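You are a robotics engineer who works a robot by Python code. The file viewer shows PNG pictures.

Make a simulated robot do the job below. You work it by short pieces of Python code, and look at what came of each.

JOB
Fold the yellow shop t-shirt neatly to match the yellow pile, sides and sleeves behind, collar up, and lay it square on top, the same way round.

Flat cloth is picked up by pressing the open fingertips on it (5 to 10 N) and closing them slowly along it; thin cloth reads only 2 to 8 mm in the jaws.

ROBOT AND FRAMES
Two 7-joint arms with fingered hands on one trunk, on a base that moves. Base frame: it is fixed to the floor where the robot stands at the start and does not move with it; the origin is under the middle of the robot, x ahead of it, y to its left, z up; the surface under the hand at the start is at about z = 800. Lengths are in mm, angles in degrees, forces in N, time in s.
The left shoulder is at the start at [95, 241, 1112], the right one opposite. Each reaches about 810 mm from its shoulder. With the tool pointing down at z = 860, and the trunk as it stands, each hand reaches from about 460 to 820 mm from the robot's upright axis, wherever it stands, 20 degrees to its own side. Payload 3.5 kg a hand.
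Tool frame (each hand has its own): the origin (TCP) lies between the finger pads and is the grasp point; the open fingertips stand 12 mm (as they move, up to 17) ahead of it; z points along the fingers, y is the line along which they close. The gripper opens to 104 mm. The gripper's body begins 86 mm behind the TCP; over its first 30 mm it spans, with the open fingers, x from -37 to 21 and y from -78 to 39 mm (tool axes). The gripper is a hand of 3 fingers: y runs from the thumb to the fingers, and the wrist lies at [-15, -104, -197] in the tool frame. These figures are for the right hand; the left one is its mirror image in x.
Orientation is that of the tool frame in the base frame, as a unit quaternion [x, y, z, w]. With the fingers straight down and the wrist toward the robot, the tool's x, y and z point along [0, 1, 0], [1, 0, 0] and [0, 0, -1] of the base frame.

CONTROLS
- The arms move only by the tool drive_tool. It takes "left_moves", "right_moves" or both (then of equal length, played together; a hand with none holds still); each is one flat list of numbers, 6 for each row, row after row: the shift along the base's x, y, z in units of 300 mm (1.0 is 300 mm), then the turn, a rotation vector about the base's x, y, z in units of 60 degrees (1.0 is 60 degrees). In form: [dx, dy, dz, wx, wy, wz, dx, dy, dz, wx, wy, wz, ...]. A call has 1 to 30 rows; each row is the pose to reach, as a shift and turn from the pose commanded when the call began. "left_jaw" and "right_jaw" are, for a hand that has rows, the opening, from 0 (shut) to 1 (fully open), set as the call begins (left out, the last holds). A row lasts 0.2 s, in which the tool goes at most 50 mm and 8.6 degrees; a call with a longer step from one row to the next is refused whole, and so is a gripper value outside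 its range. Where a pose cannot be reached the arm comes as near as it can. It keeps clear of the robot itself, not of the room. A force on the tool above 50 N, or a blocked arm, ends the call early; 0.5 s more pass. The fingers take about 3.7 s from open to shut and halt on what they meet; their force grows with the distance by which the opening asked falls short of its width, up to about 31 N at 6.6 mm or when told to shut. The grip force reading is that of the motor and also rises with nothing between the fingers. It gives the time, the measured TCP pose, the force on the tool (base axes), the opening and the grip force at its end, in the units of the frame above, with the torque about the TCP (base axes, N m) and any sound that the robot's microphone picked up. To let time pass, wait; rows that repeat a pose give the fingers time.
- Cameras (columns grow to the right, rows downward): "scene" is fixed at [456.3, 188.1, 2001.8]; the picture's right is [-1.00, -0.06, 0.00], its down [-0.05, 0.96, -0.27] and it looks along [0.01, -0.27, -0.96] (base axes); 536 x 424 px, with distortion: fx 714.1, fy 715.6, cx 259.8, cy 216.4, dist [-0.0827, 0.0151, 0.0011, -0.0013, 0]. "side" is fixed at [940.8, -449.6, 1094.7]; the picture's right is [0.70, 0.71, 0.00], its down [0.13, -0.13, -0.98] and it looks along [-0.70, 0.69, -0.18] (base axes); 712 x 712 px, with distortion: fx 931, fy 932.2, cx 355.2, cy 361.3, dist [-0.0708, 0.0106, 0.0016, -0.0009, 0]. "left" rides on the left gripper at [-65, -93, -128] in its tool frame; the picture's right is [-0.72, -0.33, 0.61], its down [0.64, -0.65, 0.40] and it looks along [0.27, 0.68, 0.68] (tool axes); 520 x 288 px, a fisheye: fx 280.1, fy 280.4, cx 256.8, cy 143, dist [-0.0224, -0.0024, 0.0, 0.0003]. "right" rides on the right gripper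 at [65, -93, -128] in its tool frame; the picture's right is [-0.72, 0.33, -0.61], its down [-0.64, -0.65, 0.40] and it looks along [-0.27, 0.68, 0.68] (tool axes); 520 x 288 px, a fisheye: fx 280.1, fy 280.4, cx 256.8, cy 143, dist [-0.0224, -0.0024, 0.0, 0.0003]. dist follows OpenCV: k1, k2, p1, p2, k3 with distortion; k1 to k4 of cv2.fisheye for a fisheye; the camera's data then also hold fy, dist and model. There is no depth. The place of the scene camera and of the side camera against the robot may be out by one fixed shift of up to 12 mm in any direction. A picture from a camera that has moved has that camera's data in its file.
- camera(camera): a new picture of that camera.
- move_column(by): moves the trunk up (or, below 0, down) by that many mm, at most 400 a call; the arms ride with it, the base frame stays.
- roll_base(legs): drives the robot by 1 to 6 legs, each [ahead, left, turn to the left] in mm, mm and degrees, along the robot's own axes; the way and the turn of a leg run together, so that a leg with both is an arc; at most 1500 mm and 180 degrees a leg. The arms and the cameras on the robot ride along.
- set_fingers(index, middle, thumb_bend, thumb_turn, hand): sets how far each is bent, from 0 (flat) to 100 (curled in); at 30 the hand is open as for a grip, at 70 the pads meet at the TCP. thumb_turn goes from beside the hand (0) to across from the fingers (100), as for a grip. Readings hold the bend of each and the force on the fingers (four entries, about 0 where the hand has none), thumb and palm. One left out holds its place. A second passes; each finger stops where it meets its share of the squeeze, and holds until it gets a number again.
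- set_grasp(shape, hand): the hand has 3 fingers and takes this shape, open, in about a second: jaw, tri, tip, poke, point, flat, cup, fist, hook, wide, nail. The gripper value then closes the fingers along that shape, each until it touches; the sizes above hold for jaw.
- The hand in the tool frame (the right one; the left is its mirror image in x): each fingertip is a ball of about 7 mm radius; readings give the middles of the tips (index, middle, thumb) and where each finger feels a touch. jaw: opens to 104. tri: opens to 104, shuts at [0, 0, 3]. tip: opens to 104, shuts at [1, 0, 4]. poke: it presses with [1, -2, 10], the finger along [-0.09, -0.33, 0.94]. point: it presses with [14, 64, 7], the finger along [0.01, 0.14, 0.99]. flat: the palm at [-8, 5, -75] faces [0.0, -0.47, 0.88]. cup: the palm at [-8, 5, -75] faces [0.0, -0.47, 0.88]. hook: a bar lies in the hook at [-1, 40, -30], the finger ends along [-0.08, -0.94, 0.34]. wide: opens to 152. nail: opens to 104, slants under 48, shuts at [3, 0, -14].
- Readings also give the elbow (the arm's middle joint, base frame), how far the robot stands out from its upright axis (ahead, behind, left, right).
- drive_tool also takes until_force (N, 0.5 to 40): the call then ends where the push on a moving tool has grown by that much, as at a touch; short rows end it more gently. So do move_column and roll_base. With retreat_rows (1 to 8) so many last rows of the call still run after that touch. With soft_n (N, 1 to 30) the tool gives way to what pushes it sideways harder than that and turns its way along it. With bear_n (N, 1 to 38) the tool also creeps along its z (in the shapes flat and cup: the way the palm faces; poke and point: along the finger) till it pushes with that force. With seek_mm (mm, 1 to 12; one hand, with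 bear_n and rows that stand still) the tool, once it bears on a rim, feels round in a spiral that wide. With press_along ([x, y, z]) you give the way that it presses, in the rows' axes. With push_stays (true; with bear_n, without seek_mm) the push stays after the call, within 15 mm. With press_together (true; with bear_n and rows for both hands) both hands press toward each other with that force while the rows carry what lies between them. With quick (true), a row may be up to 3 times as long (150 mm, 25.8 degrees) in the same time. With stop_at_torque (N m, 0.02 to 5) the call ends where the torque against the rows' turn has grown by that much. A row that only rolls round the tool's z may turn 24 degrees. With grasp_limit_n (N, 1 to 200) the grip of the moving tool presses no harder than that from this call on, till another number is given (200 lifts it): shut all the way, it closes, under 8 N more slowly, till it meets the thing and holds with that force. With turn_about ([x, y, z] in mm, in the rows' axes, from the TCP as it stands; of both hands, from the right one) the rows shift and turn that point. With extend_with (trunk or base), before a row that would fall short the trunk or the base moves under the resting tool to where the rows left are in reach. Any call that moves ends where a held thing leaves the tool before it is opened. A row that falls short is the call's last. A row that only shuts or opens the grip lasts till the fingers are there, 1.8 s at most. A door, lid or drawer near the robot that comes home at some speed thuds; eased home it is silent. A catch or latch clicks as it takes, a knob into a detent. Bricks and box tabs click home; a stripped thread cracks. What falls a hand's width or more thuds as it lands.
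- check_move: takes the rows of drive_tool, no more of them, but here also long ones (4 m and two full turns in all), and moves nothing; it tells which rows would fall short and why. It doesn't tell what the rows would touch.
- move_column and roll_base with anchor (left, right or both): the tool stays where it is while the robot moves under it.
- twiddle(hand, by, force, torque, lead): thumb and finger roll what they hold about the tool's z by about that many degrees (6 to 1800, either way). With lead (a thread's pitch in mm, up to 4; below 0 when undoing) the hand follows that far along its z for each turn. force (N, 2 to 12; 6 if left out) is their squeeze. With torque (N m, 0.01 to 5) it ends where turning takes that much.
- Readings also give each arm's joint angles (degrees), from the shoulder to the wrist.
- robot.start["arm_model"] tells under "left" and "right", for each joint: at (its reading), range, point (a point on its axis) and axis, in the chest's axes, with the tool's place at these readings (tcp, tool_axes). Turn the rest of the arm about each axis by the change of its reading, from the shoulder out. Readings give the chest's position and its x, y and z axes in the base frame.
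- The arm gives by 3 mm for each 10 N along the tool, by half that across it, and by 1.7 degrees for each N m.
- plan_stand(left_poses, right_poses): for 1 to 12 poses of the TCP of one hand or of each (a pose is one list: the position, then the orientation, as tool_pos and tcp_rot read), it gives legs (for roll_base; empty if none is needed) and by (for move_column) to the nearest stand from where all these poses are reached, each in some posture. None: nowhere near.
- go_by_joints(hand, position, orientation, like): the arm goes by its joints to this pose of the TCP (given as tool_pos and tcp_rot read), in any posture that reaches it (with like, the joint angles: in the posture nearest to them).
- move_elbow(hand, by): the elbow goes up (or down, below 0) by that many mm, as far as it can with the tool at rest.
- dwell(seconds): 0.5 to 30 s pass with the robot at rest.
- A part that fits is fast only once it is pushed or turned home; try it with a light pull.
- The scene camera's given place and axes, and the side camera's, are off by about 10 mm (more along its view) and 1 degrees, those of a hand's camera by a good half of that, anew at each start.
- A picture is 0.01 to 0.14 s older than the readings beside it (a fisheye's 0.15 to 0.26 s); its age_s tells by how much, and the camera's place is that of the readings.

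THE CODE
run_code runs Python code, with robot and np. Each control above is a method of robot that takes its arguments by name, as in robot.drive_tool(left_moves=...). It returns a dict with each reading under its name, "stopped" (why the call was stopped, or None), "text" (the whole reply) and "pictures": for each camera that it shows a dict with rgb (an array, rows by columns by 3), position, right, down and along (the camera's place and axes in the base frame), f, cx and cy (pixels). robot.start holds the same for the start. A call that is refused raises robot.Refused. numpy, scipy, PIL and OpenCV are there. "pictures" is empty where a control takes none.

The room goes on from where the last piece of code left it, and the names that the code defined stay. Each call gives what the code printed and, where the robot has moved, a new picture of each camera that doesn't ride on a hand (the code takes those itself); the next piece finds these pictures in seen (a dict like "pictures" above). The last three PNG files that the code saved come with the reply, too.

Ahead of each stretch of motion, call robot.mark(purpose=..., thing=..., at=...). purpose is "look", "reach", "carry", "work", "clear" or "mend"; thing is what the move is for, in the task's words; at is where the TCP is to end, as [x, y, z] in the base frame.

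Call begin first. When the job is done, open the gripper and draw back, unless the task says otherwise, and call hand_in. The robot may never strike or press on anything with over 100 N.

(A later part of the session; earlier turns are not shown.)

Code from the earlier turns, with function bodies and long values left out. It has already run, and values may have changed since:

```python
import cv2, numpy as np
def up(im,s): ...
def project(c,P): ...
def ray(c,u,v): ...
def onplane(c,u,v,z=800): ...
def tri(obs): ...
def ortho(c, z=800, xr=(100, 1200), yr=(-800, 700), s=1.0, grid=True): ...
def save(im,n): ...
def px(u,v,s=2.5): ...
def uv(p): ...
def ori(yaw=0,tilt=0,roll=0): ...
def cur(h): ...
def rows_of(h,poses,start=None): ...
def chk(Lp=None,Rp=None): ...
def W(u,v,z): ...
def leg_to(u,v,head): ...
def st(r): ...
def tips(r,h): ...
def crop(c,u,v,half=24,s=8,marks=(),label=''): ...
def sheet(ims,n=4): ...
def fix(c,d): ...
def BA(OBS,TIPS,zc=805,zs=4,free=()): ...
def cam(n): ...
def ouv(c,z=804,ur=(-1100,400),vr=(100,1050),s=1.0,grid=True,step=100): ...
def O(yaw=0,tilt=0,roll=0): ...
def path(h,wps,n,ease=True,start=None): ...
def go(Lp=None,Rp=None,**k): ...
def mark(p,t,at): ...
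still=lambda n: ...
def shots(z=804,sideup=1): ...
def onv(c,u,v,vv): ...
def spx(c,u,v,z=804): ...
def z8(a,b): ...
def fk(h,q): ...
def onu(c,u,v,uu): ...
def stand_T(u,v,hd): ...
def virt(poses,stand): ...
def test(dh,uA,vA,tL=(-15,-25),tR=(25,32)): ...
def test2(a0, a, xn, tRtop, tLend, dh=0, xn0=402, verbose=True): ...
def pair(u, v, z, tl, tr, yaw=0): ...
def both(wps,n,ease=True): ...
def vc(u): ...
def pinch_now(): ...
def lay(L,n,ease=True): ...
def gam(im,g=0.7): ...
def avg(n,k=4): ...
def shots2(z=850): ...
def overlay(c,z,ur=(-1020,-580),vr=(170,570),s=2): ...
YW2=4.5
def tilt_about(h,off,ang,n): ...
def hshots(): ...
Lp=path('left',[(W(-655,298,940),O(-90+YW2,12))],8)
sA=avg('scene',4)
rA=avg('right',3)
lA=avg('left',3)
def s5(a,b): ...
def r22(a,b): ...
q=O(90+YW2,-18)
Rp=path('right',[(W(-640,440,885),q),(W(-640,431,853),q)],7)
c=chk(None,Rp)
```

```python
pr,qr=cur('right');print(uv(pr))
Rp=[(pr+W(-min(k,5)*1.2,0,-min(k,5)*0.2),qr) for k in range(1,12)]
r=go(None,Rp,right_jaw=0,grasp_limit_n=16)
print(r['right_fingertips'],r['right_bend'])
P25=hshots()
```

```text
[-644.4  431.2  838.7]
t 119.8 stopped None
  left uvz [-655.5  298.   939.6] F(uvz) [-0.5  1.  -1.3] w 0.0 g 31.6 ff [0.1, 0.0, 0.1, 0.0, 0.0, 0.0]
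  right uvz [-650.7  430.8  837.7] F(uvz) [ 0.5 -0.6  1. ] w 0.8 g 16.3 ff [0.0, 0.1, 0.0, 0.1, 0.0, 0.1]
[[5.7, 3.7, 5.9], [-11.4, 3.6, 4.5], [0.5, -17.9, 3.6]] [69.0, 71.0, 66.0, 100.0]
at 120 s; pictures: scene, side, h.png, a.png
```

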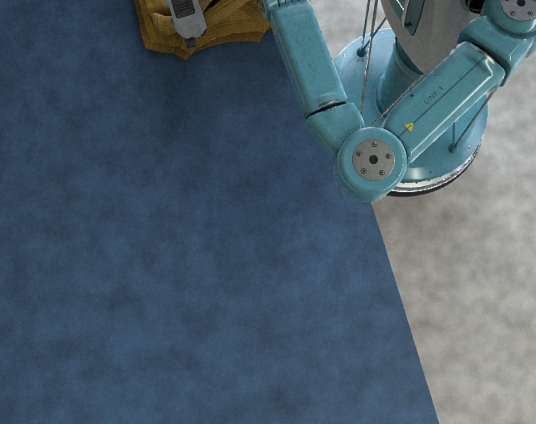

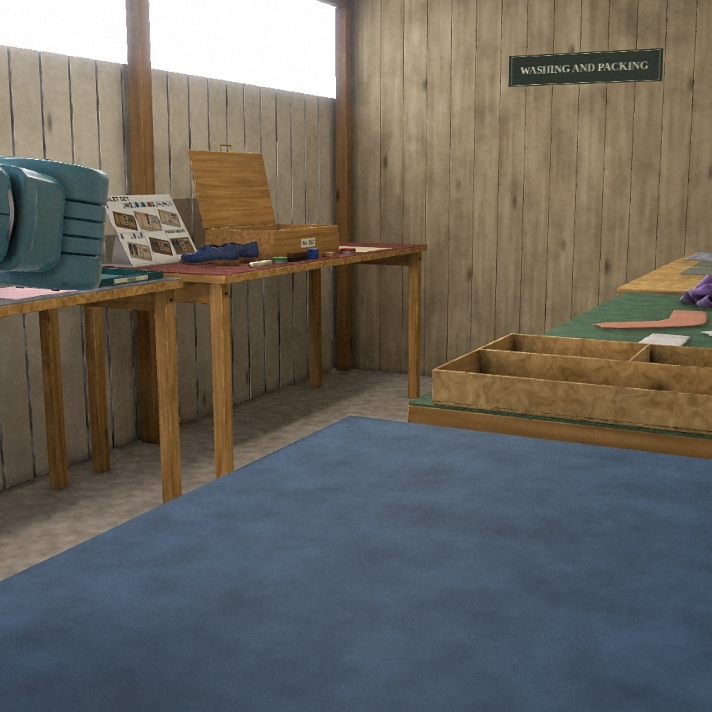

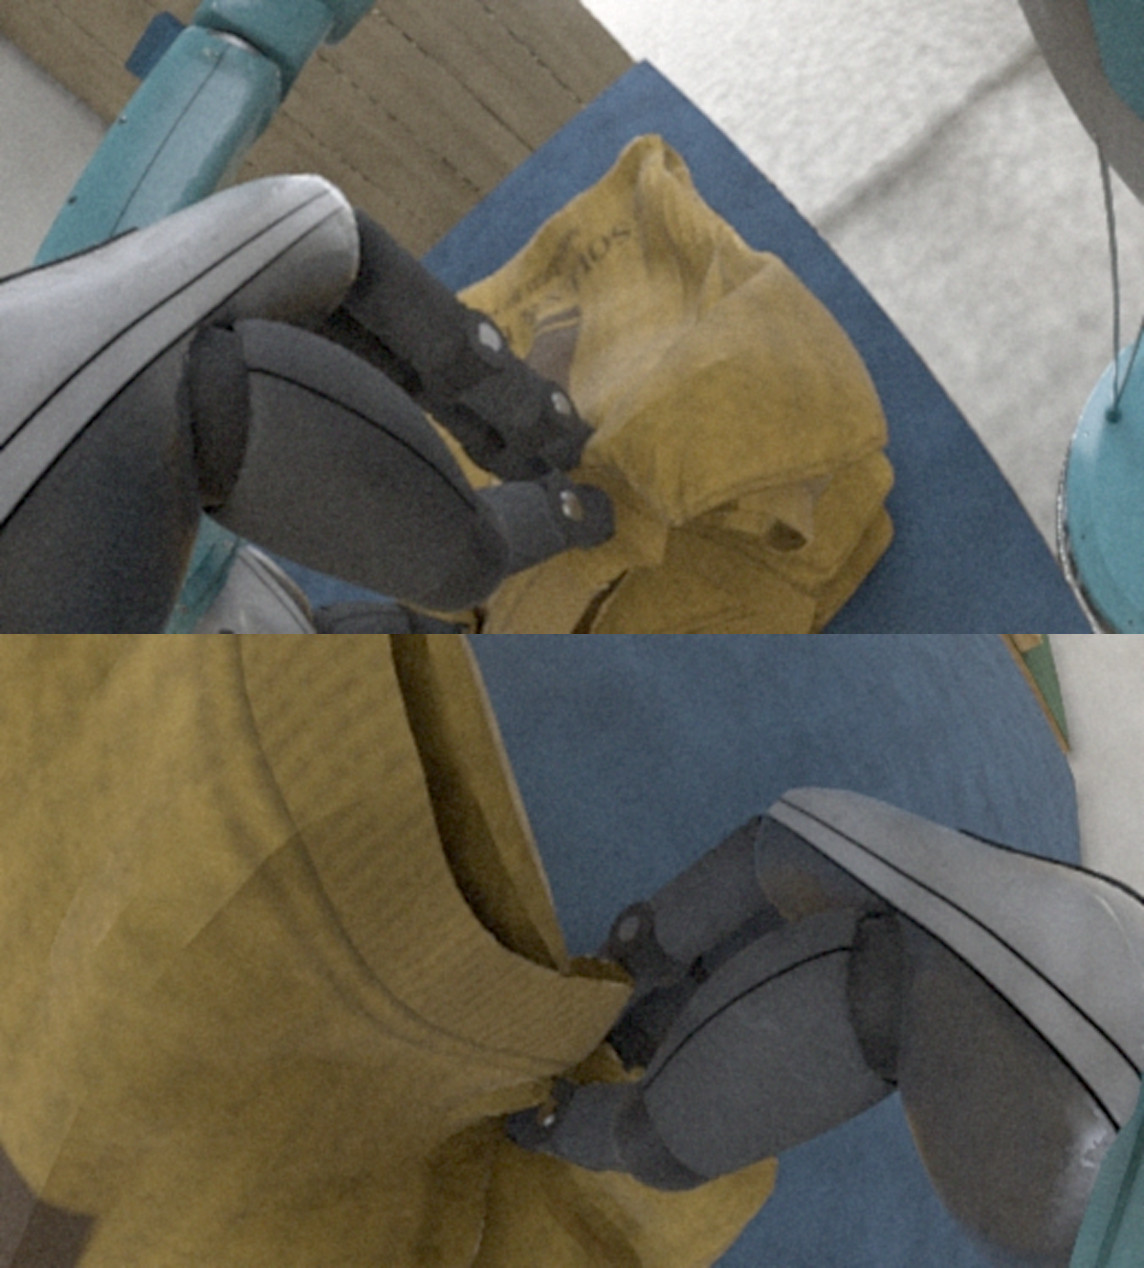

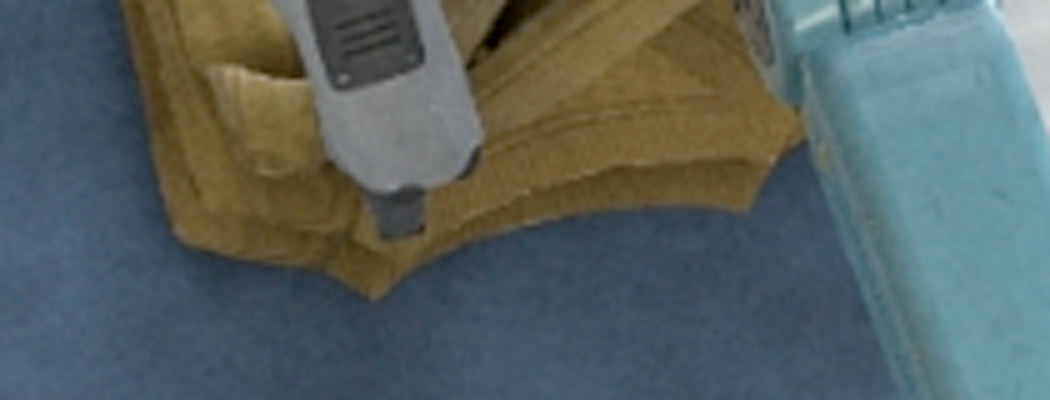

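```python
pr,qr=cur('right')
Rp=path('right',[(pr+W(0,3,25),qr),(W(-645,455,915),O(90+YW2,-22))],8)
c=chk(None,Rp)
r=go(None,Rp);print(r['right_fingertips'])
P26=hshots()
save(gam(up(avg('scene',3)['rgb'][0:70,125:280],9),.6),'a.png')
```

```text
every row is in reach
right fingertips at the last pose, as now bent (base frame): [[630.0, -472.0, 910.0], [644.0, -464.0, 909.0], [642.0, -485.0, 916.0]]
t 125.6 stopped None
  left uvz [-655.5  298.   939.8] F(uvz) [ 0.1  0.6 -0.4] w 0.0 g 31.1 ff [0.0, 0.1, 0.0, 0.0, 0.1, 0.0]
  right uvz [-645.5  455.4  914.5] F(uvz) [-0.2  0.2 -1.7] w 0.0 g 16.3 ff [0.1, 0.1, 0.0, 0.0, 0.0, 0.0]
[[6.1, 1.8, 4.1], [-11.9, 2.8, 3.5], [-1.4, -16.6, 4.3]]
at 127 s; pictures: scene, side, h.png, a.png
```

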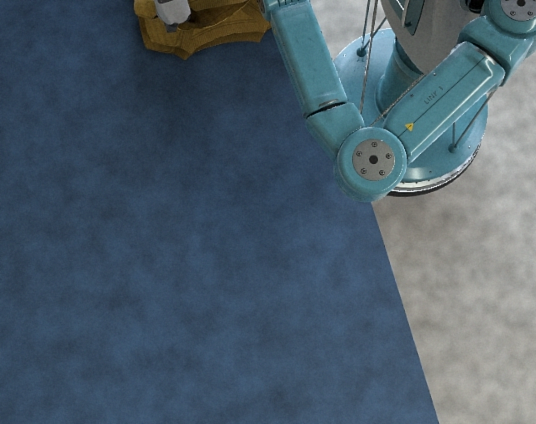

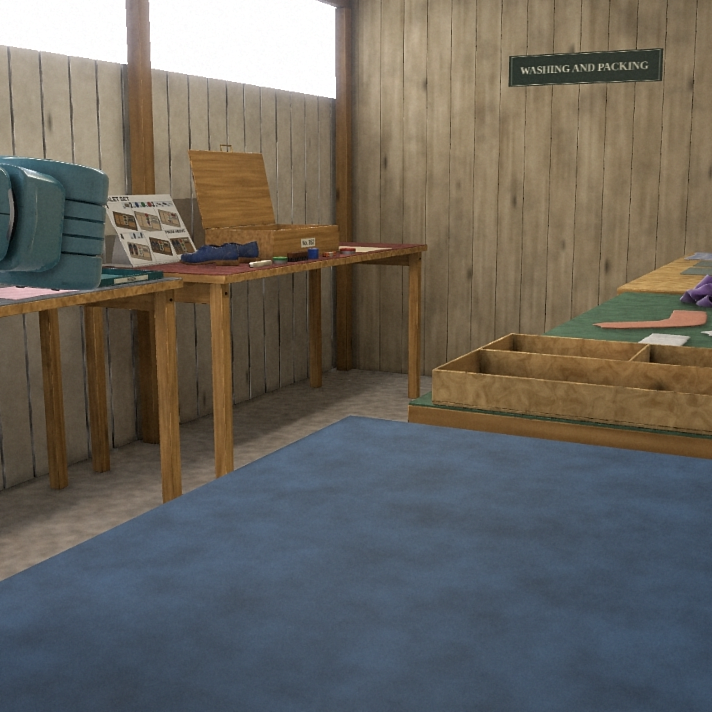

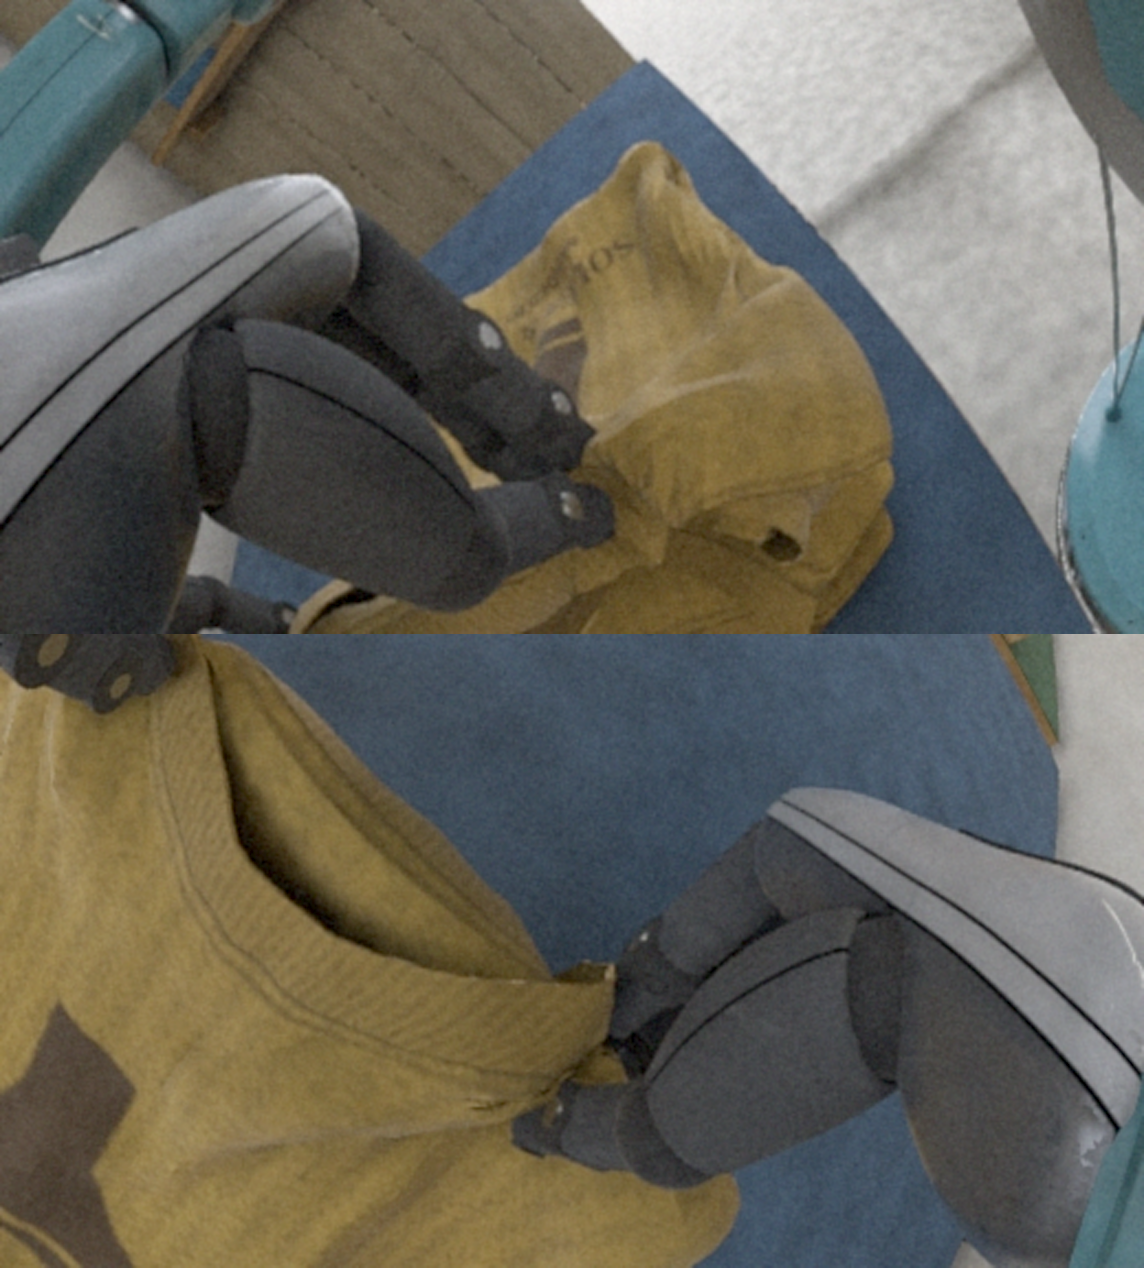

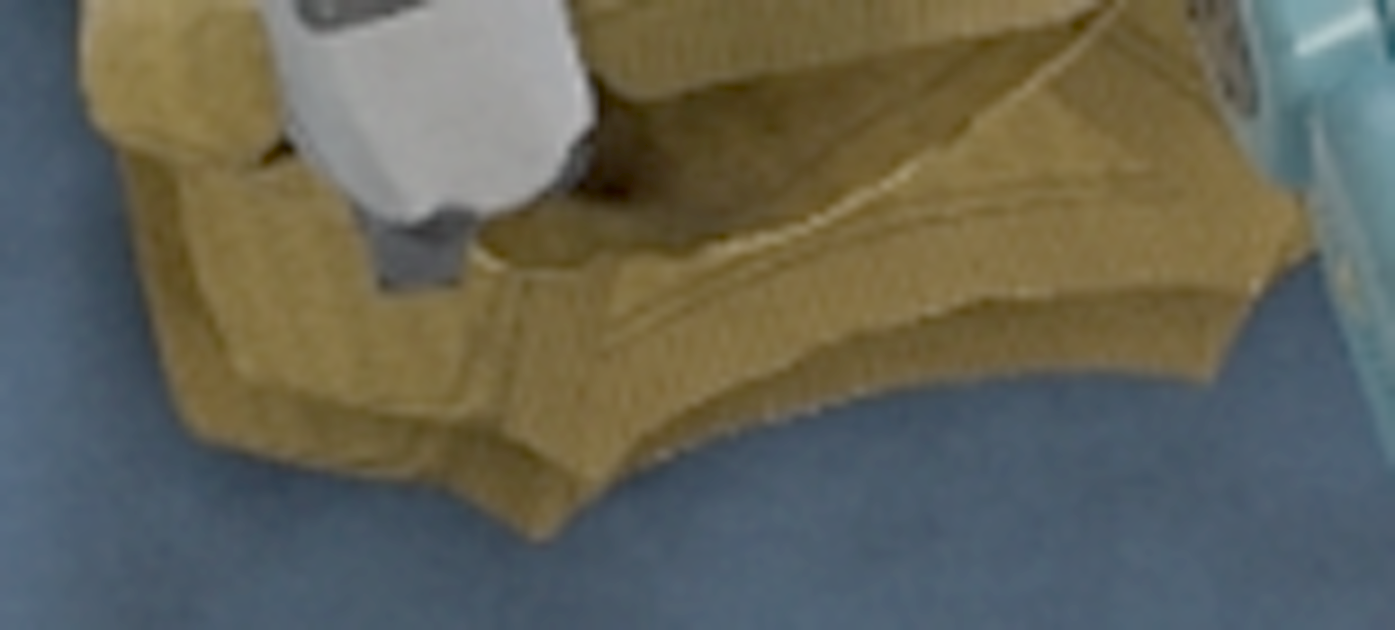

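```python
PL=np.array([0,-7,3.5]);PR=np.array([0,-7,4]);G=176;YW2=3
Lp,Rp=both([(-660,386,955,12,-22,YW2),(-690,388,1010,12,-18,YW2)],8)
c=chk(Lp,Rp)
if 'every row is in reach' in c['text']:
    r=go(Lp,Rp);print(r['left_fingertips'],r['right_fingertips']);pinch_now()
    P27=hshots()
    save(gam(up(avg('scene',3)['rgb'][0:70,125:280],9),.6),'a.png')
```

```text
every row is in reach
left fingertips at the last pose, as now bent (base frame): [[499.0, -575.0, 1012.0], [515.0, -569.0, 1011.0], [500.0, -560.0, 1009.0]]
right fingertips at the last pose, as now bent (base frame): [[658.0, -497.0, 1007.0], [675.0, -489.0, 1007.0], [670.0, -511.0, 1013.0]]
t 129.7 stopped None
  left uvz [-700.4  300.8 1014.4] F(uvz) [ 0.3  1.5 -0.6] w 0.0 g 30.8 ff [0.0, 0.0, 0.0, 0.1, 0.0, 0.0]
  right uvz [-677.7  475.5 1011.3] F(uvz) [-0.  -1.2 -1.8] w 0.0 g 16.2 ff [0.0, 0.1, 0.2, 0.0, 0.0, 0.1]
[[-5.9, 1.3, 4.4], [11.1, 0.7, 4.0], [-0.1, -14.1, 2.3]] [[6.1, 1.8, 4.1], [-12.8, 1.5, 4.8], [-1.4, -16.6, 4.3]]
pinches [-694.3  300.5 1009.5] [-685.6  476.  1009.7] mid [-690.   388.2 1009.6] yaw 2.8311438269980194
at 130 s; pictures: scene, side, h.png, a.png
```

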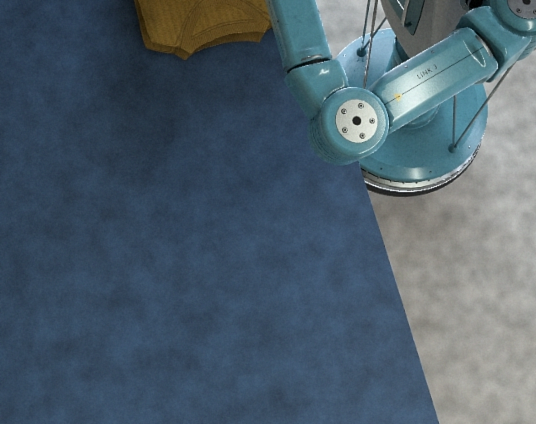

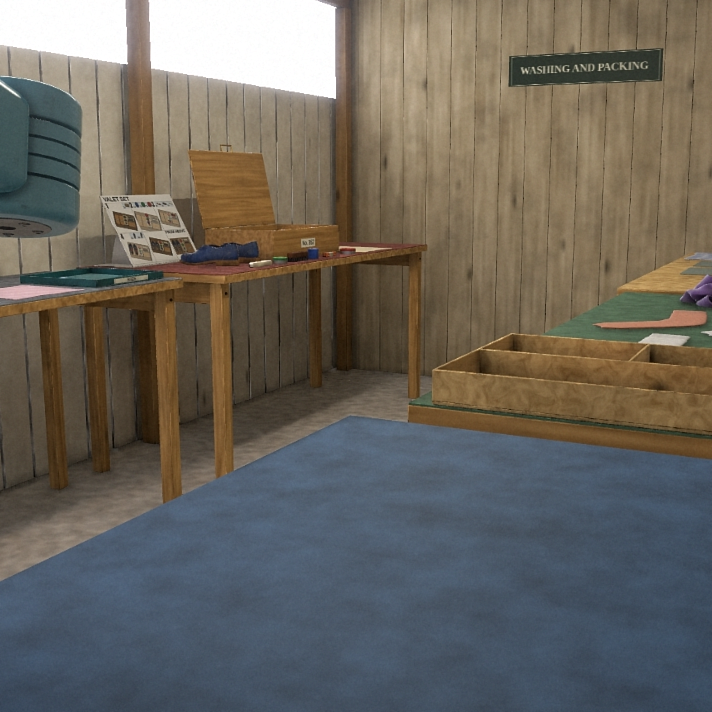

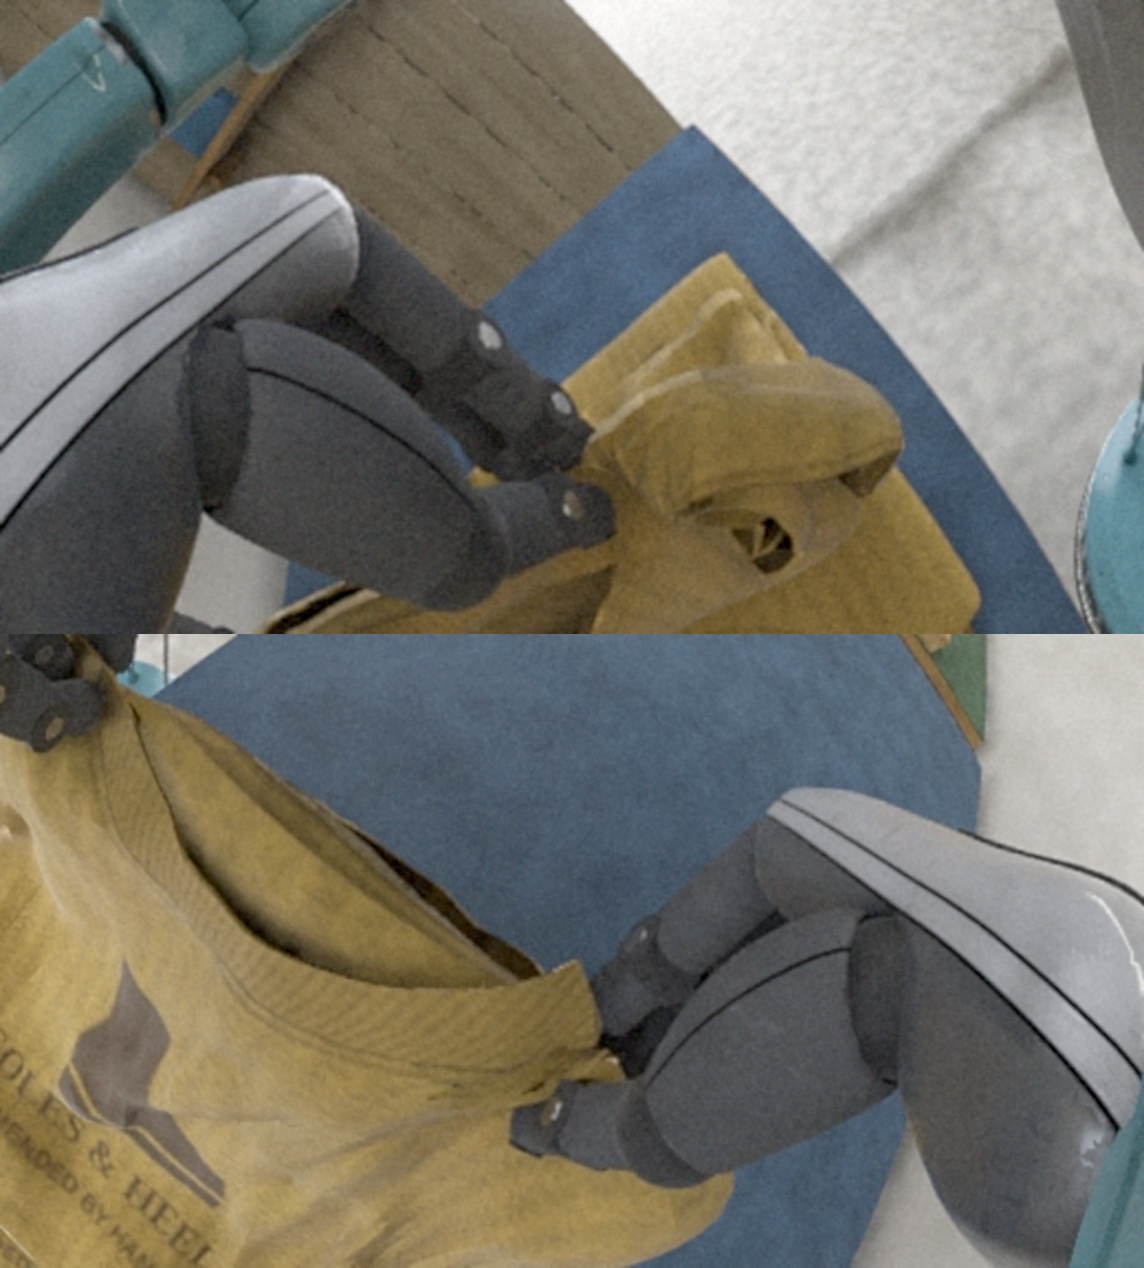

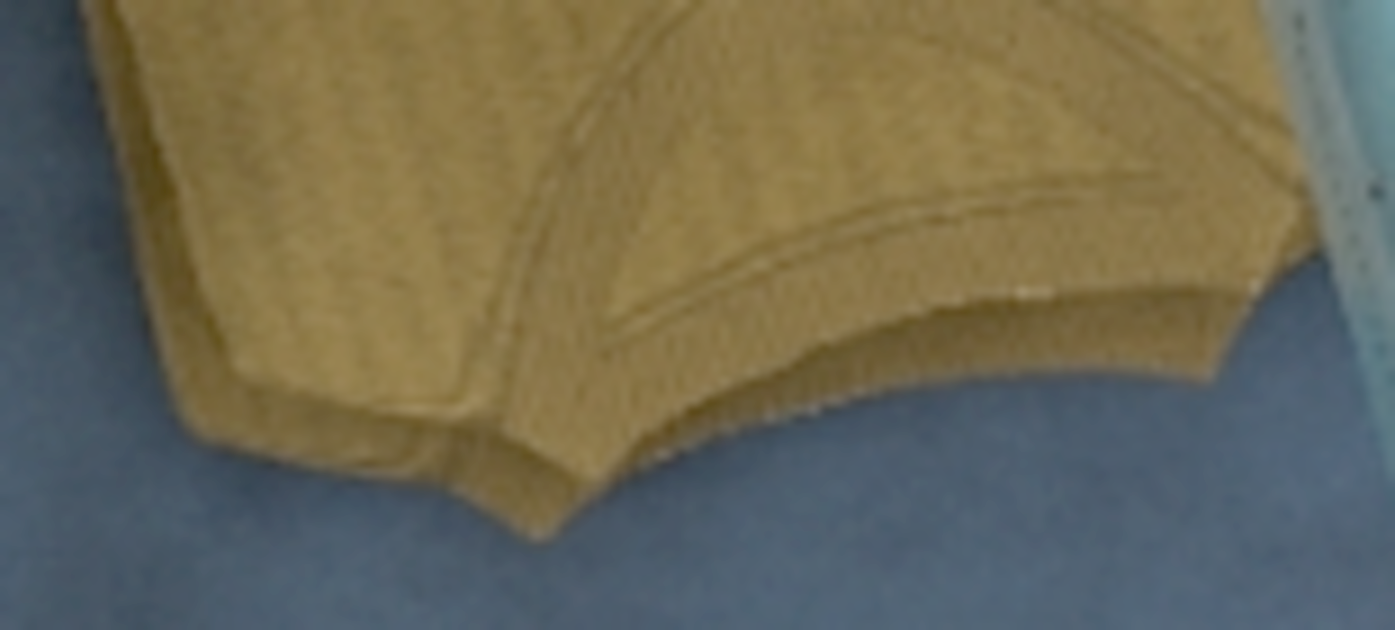

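```python
Lp,Rp=both([(-790,394,1100,16,-10,YW2),(-925,400,1155,24,0,YW2)],14)
c=chk(Lp,Rp)
if 'every row is in reach' in c['text']:
    r=go(Lp+[Lp[-1]]*2,Rp+[Rp[-1]]*2);pinch_now()
    P28=hshots()
    save(np.hstack([overlay(P28['left'],835,ur=(-1100,-660)),overlay(P28['right'],835,ur=(-1100,-660))]),'a.png')
```

```text
left hand would fall short: row 13, 14 (row 13: the arm would meet the other arm; short by 12.0 mm and 1.0 degrees; the last pose is in reach with the trunk moved by 100.0 mm; with extend_with the robot looks for a place from which the rows are in reach)
right hand would fall short: row 13, 14 (row 13: the arm would meet the other arm; short by 8.0 mm and 1.0 degrees; the last pose is in reach with the trunk moved by 50.0 mm; with extend_with the robot looks for a place from which the rows are in reach)
left fingertips at the last pose, as now bent (base frame): [[584.0, -795.0, 1158.0], [600.0, -789.0, 1158.0], [584.0, -780.0, 1153.0]]
right fingertips at the last pose, as now bent (base frame): [[743.0, -715.0, 1155.0], [760.0, -708.0, 1154.0], [755.0, -730.0, 1155.0]]
at 130 s; pictures: scene, side
```

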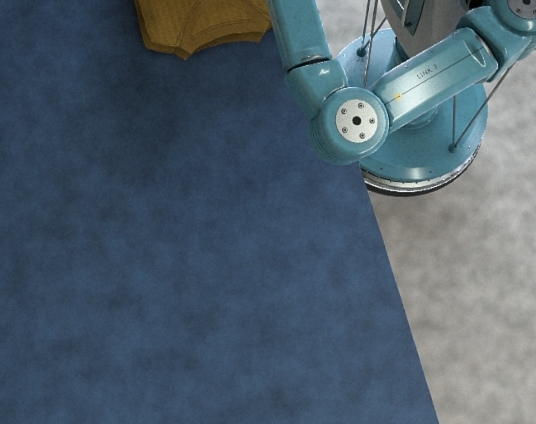

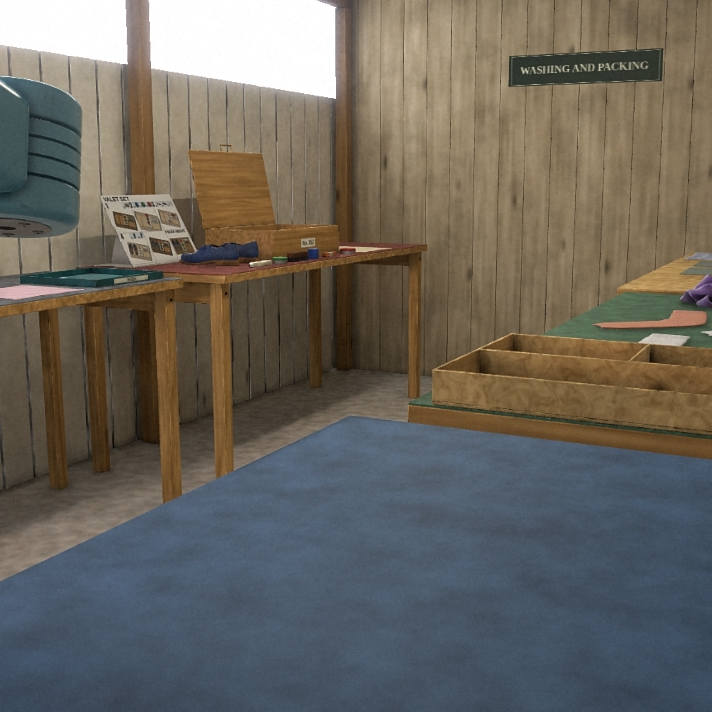

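```python
for tl,tr,ue in [(24,15,-925),(24,25,-925),(30,15,-945),(30,25,-945),(20,20,-925)]:
    Lp,Rp=both([(-790,394,1100,16,tr/2-10,YW2),(ue,400,1155,tl,tr,YW2),(-850,396,1060,22,0,YW2),(-750,391,945,22,-15,YW2),(-650,386,862,25,-30,YW2)],30)
    t=robot.check_move(left_moves=rows_of('left',Lp),right_moves=rows_of('right',Rp))['text']
    print(tl,tr,ue,' | '.join(l.split('degrees')[0] for l in t.split('\n') if 'fingertips' not in l))
```

```text
24 15 -925 right hand would fall short: row 12, 13 (row 12: joint 6 at its end (1 is at the shoulder); short by 7.0 mm and 1.0 
24 25 -925 left hand would fall short: row 12, 13 (row 12: the arm would meet the other arm; short by 12.0 mm and 1.0  | right hand would fall short: row 12, 13 (row 12: joint 6 at its end (1 is at the shoulder); short by 9.0 mm and 2.0 
30 15 -945 left hand would fall short: row 12 (row 12: the arm would meet the other arm; short by 18.0 mm and 2.0  | right hand would fall short: row 12, 13, 14 (row 12: the arm would meet the other arm; short by 18.0 mm and 2.0 
30 25 -945 left hand would fall short: row 12, 13, 14 (row 12: the arm would meet the other arm; short by 25.0 mm and 2.0  | right hand would fall short: row 12, 13, 14 (row 12: joint 6 at its end (1 is at the shoulder); short by 22.0 mm and 3.0 
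20 20 -925 right hand would fall short: row 12, 13 (row 12: joint 6 at its end (1 is at the shoulder); short by 9.0 mm and 1.0
at 130 s; pictures: scene, side
```

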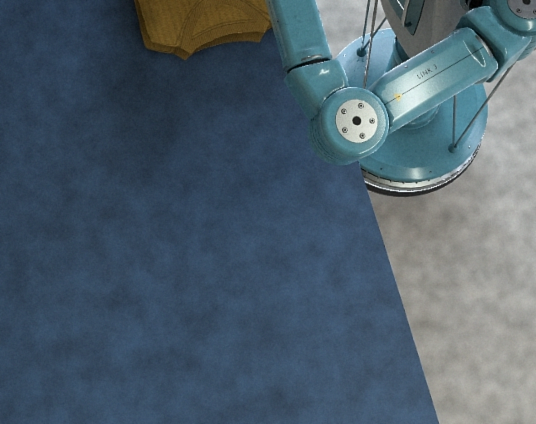

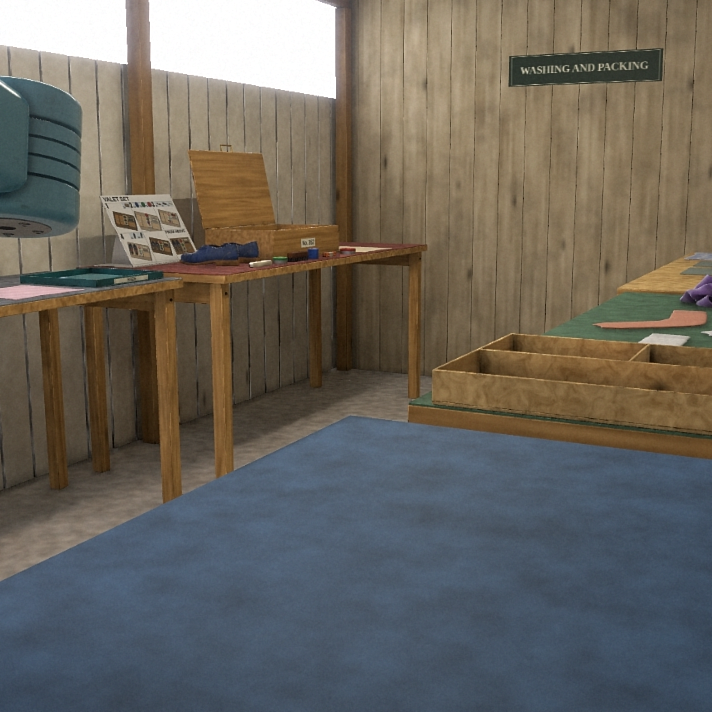

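```python
Lp,Rp=both([(-775,394,1095,14,-8,YW2),(-855,399,1158,12,4,YW2)],12)
c=chk(Lp,Rp)
ps=[pair(*w,YW2) for w in [(-945,401,1158,12,4),(-935,401,1130,14,0),(-860,398,1050,20,-8),(-760,392,945,24,-18),(-650,386,860,28,-26)]]
for su in (-720,-700):
    A=(su,-103,19.2)
    t=robot.check_move(left_moves=rows_of('left',virt([p[0] for p in ps],A)),right_moves=rows_of('right',virt([p[1] for p in ps],A)))['text']
    print(su,' | '.join(l.split('degrees')[0] for l in t.split('\n') if 'fingertips' not in l))
if 'every row is in reach' in c['text']:
    r=go(Lp+[Lp[-1]]*2,Rp+[Rp[-1]]*2);pinch_now()
    P28=hshots()
```

```text
every row is in reach
left fingertips at the last pose, as now bent (base frame): [[561.0, -729.0, 1160.0], [577.0, -723.0, 1160.0], [561.0, -713.0, 1157.0]]
right fingertips at the last pose, as now bent (base frame): [[720.0, -649.0, 1159.0], [737.0, -642.0, 1158.0], [733.0, -664.0, 1157.0]]
-720 every row is in reach
-700 every row is in reach
t 132.8 stopped None
  left uvz [-866.3  311.6 1163.3] F(uvz) [ 0.6  1.4 -0.7] w 0.0 g 30.8 ff [0.0, 0.1, 0.1, 0.0, 0.0, 0.0]
  right uvz [-843.5  486.6 1162. ] F(uvz) [ 0.8 -1.2 -0.8] w 0.0 g 15.9 ff [0.0, 0.0, 0.0, 0.0, 0.1, 0.1]
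pinches [-860.2  311.3 1158.4] [-850.1  486.9 1157.5] mid [-855.2  399.1 1157.9] yaw 3.2678739054189747
at 133 s; pictures: scene, side, h.png, a.png
```

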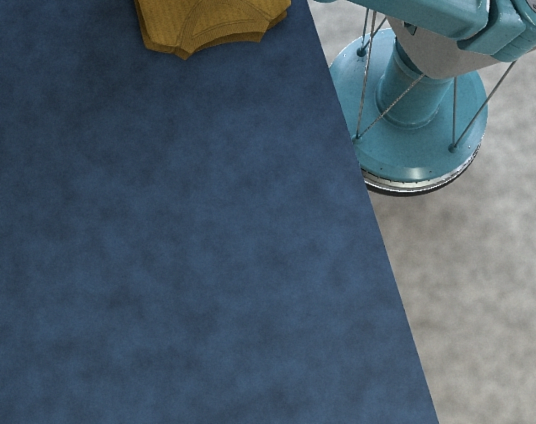

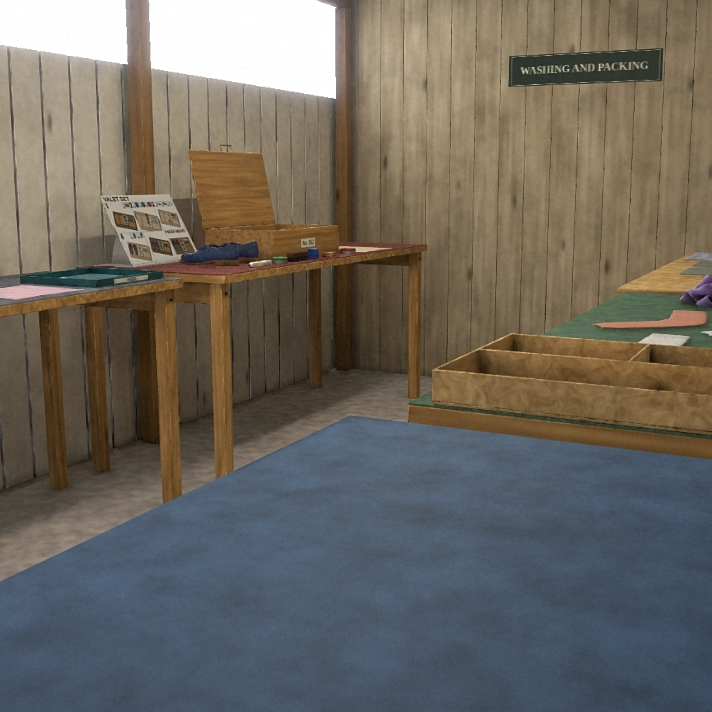

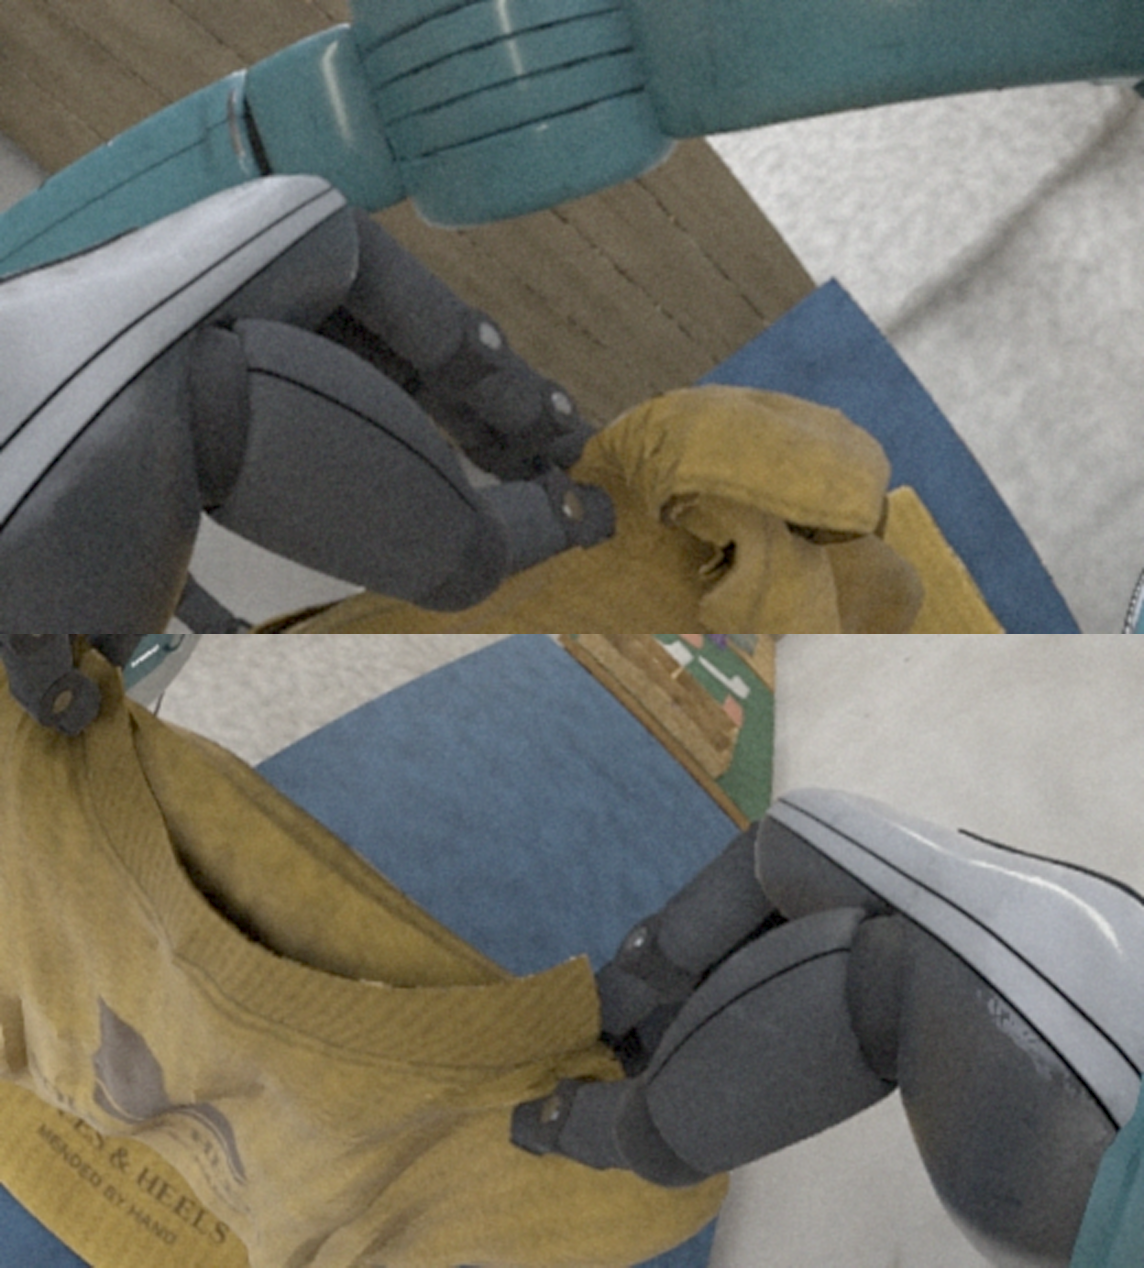

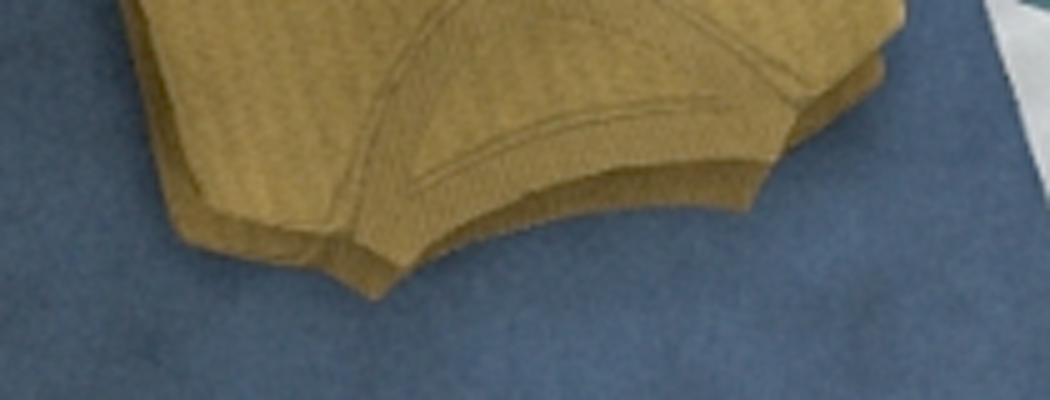

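```python
lg=leg_to(-738,-100,19.2);print(lg)
mark('carry','yellow t-shirt',pair(-681,386,855,26,-24,4)[0][0])
r=st(robot.roll_base(legs=[lg]));print(uv(np.array(r['robot x, y, heading'])));pinch_now()
P29=hshots()
save(np.hstack([overlay(P29['left'],845,ur=(-1120,-720)),overlay(P29['right'],845,ur=(-1120,-720))]),'a.png')
```

```text
[1.8029063859735217, -104.3077577525413, 0.0]
t 135.1 stopped None
  left uvz [-974.4  314.1 1163. ] F(uvz) [ 0.7  1.5 -0.5] w 0.0 g 31.1 ff [0.0, 0.0, 0.0, 0.1, 0.0, 0.0]
  right uvz [-951.8  489.1 1162.1] F(uvz) [ 0.5 -1.7 -1. ] w 0.0 g 16.0 ff [0.0, 0.0, 0.0, 0.0, 0.0, 0.0]
[-736.7 -103.4   19.1]
pinches [-968.3  313.8 1158.1] [-958.5  489.4 1157.6] mid [-963.4  401.6 1157.9] yaw 3.2203386174360604
at 136 s; pictures: scene, side, h.png, a.png
```

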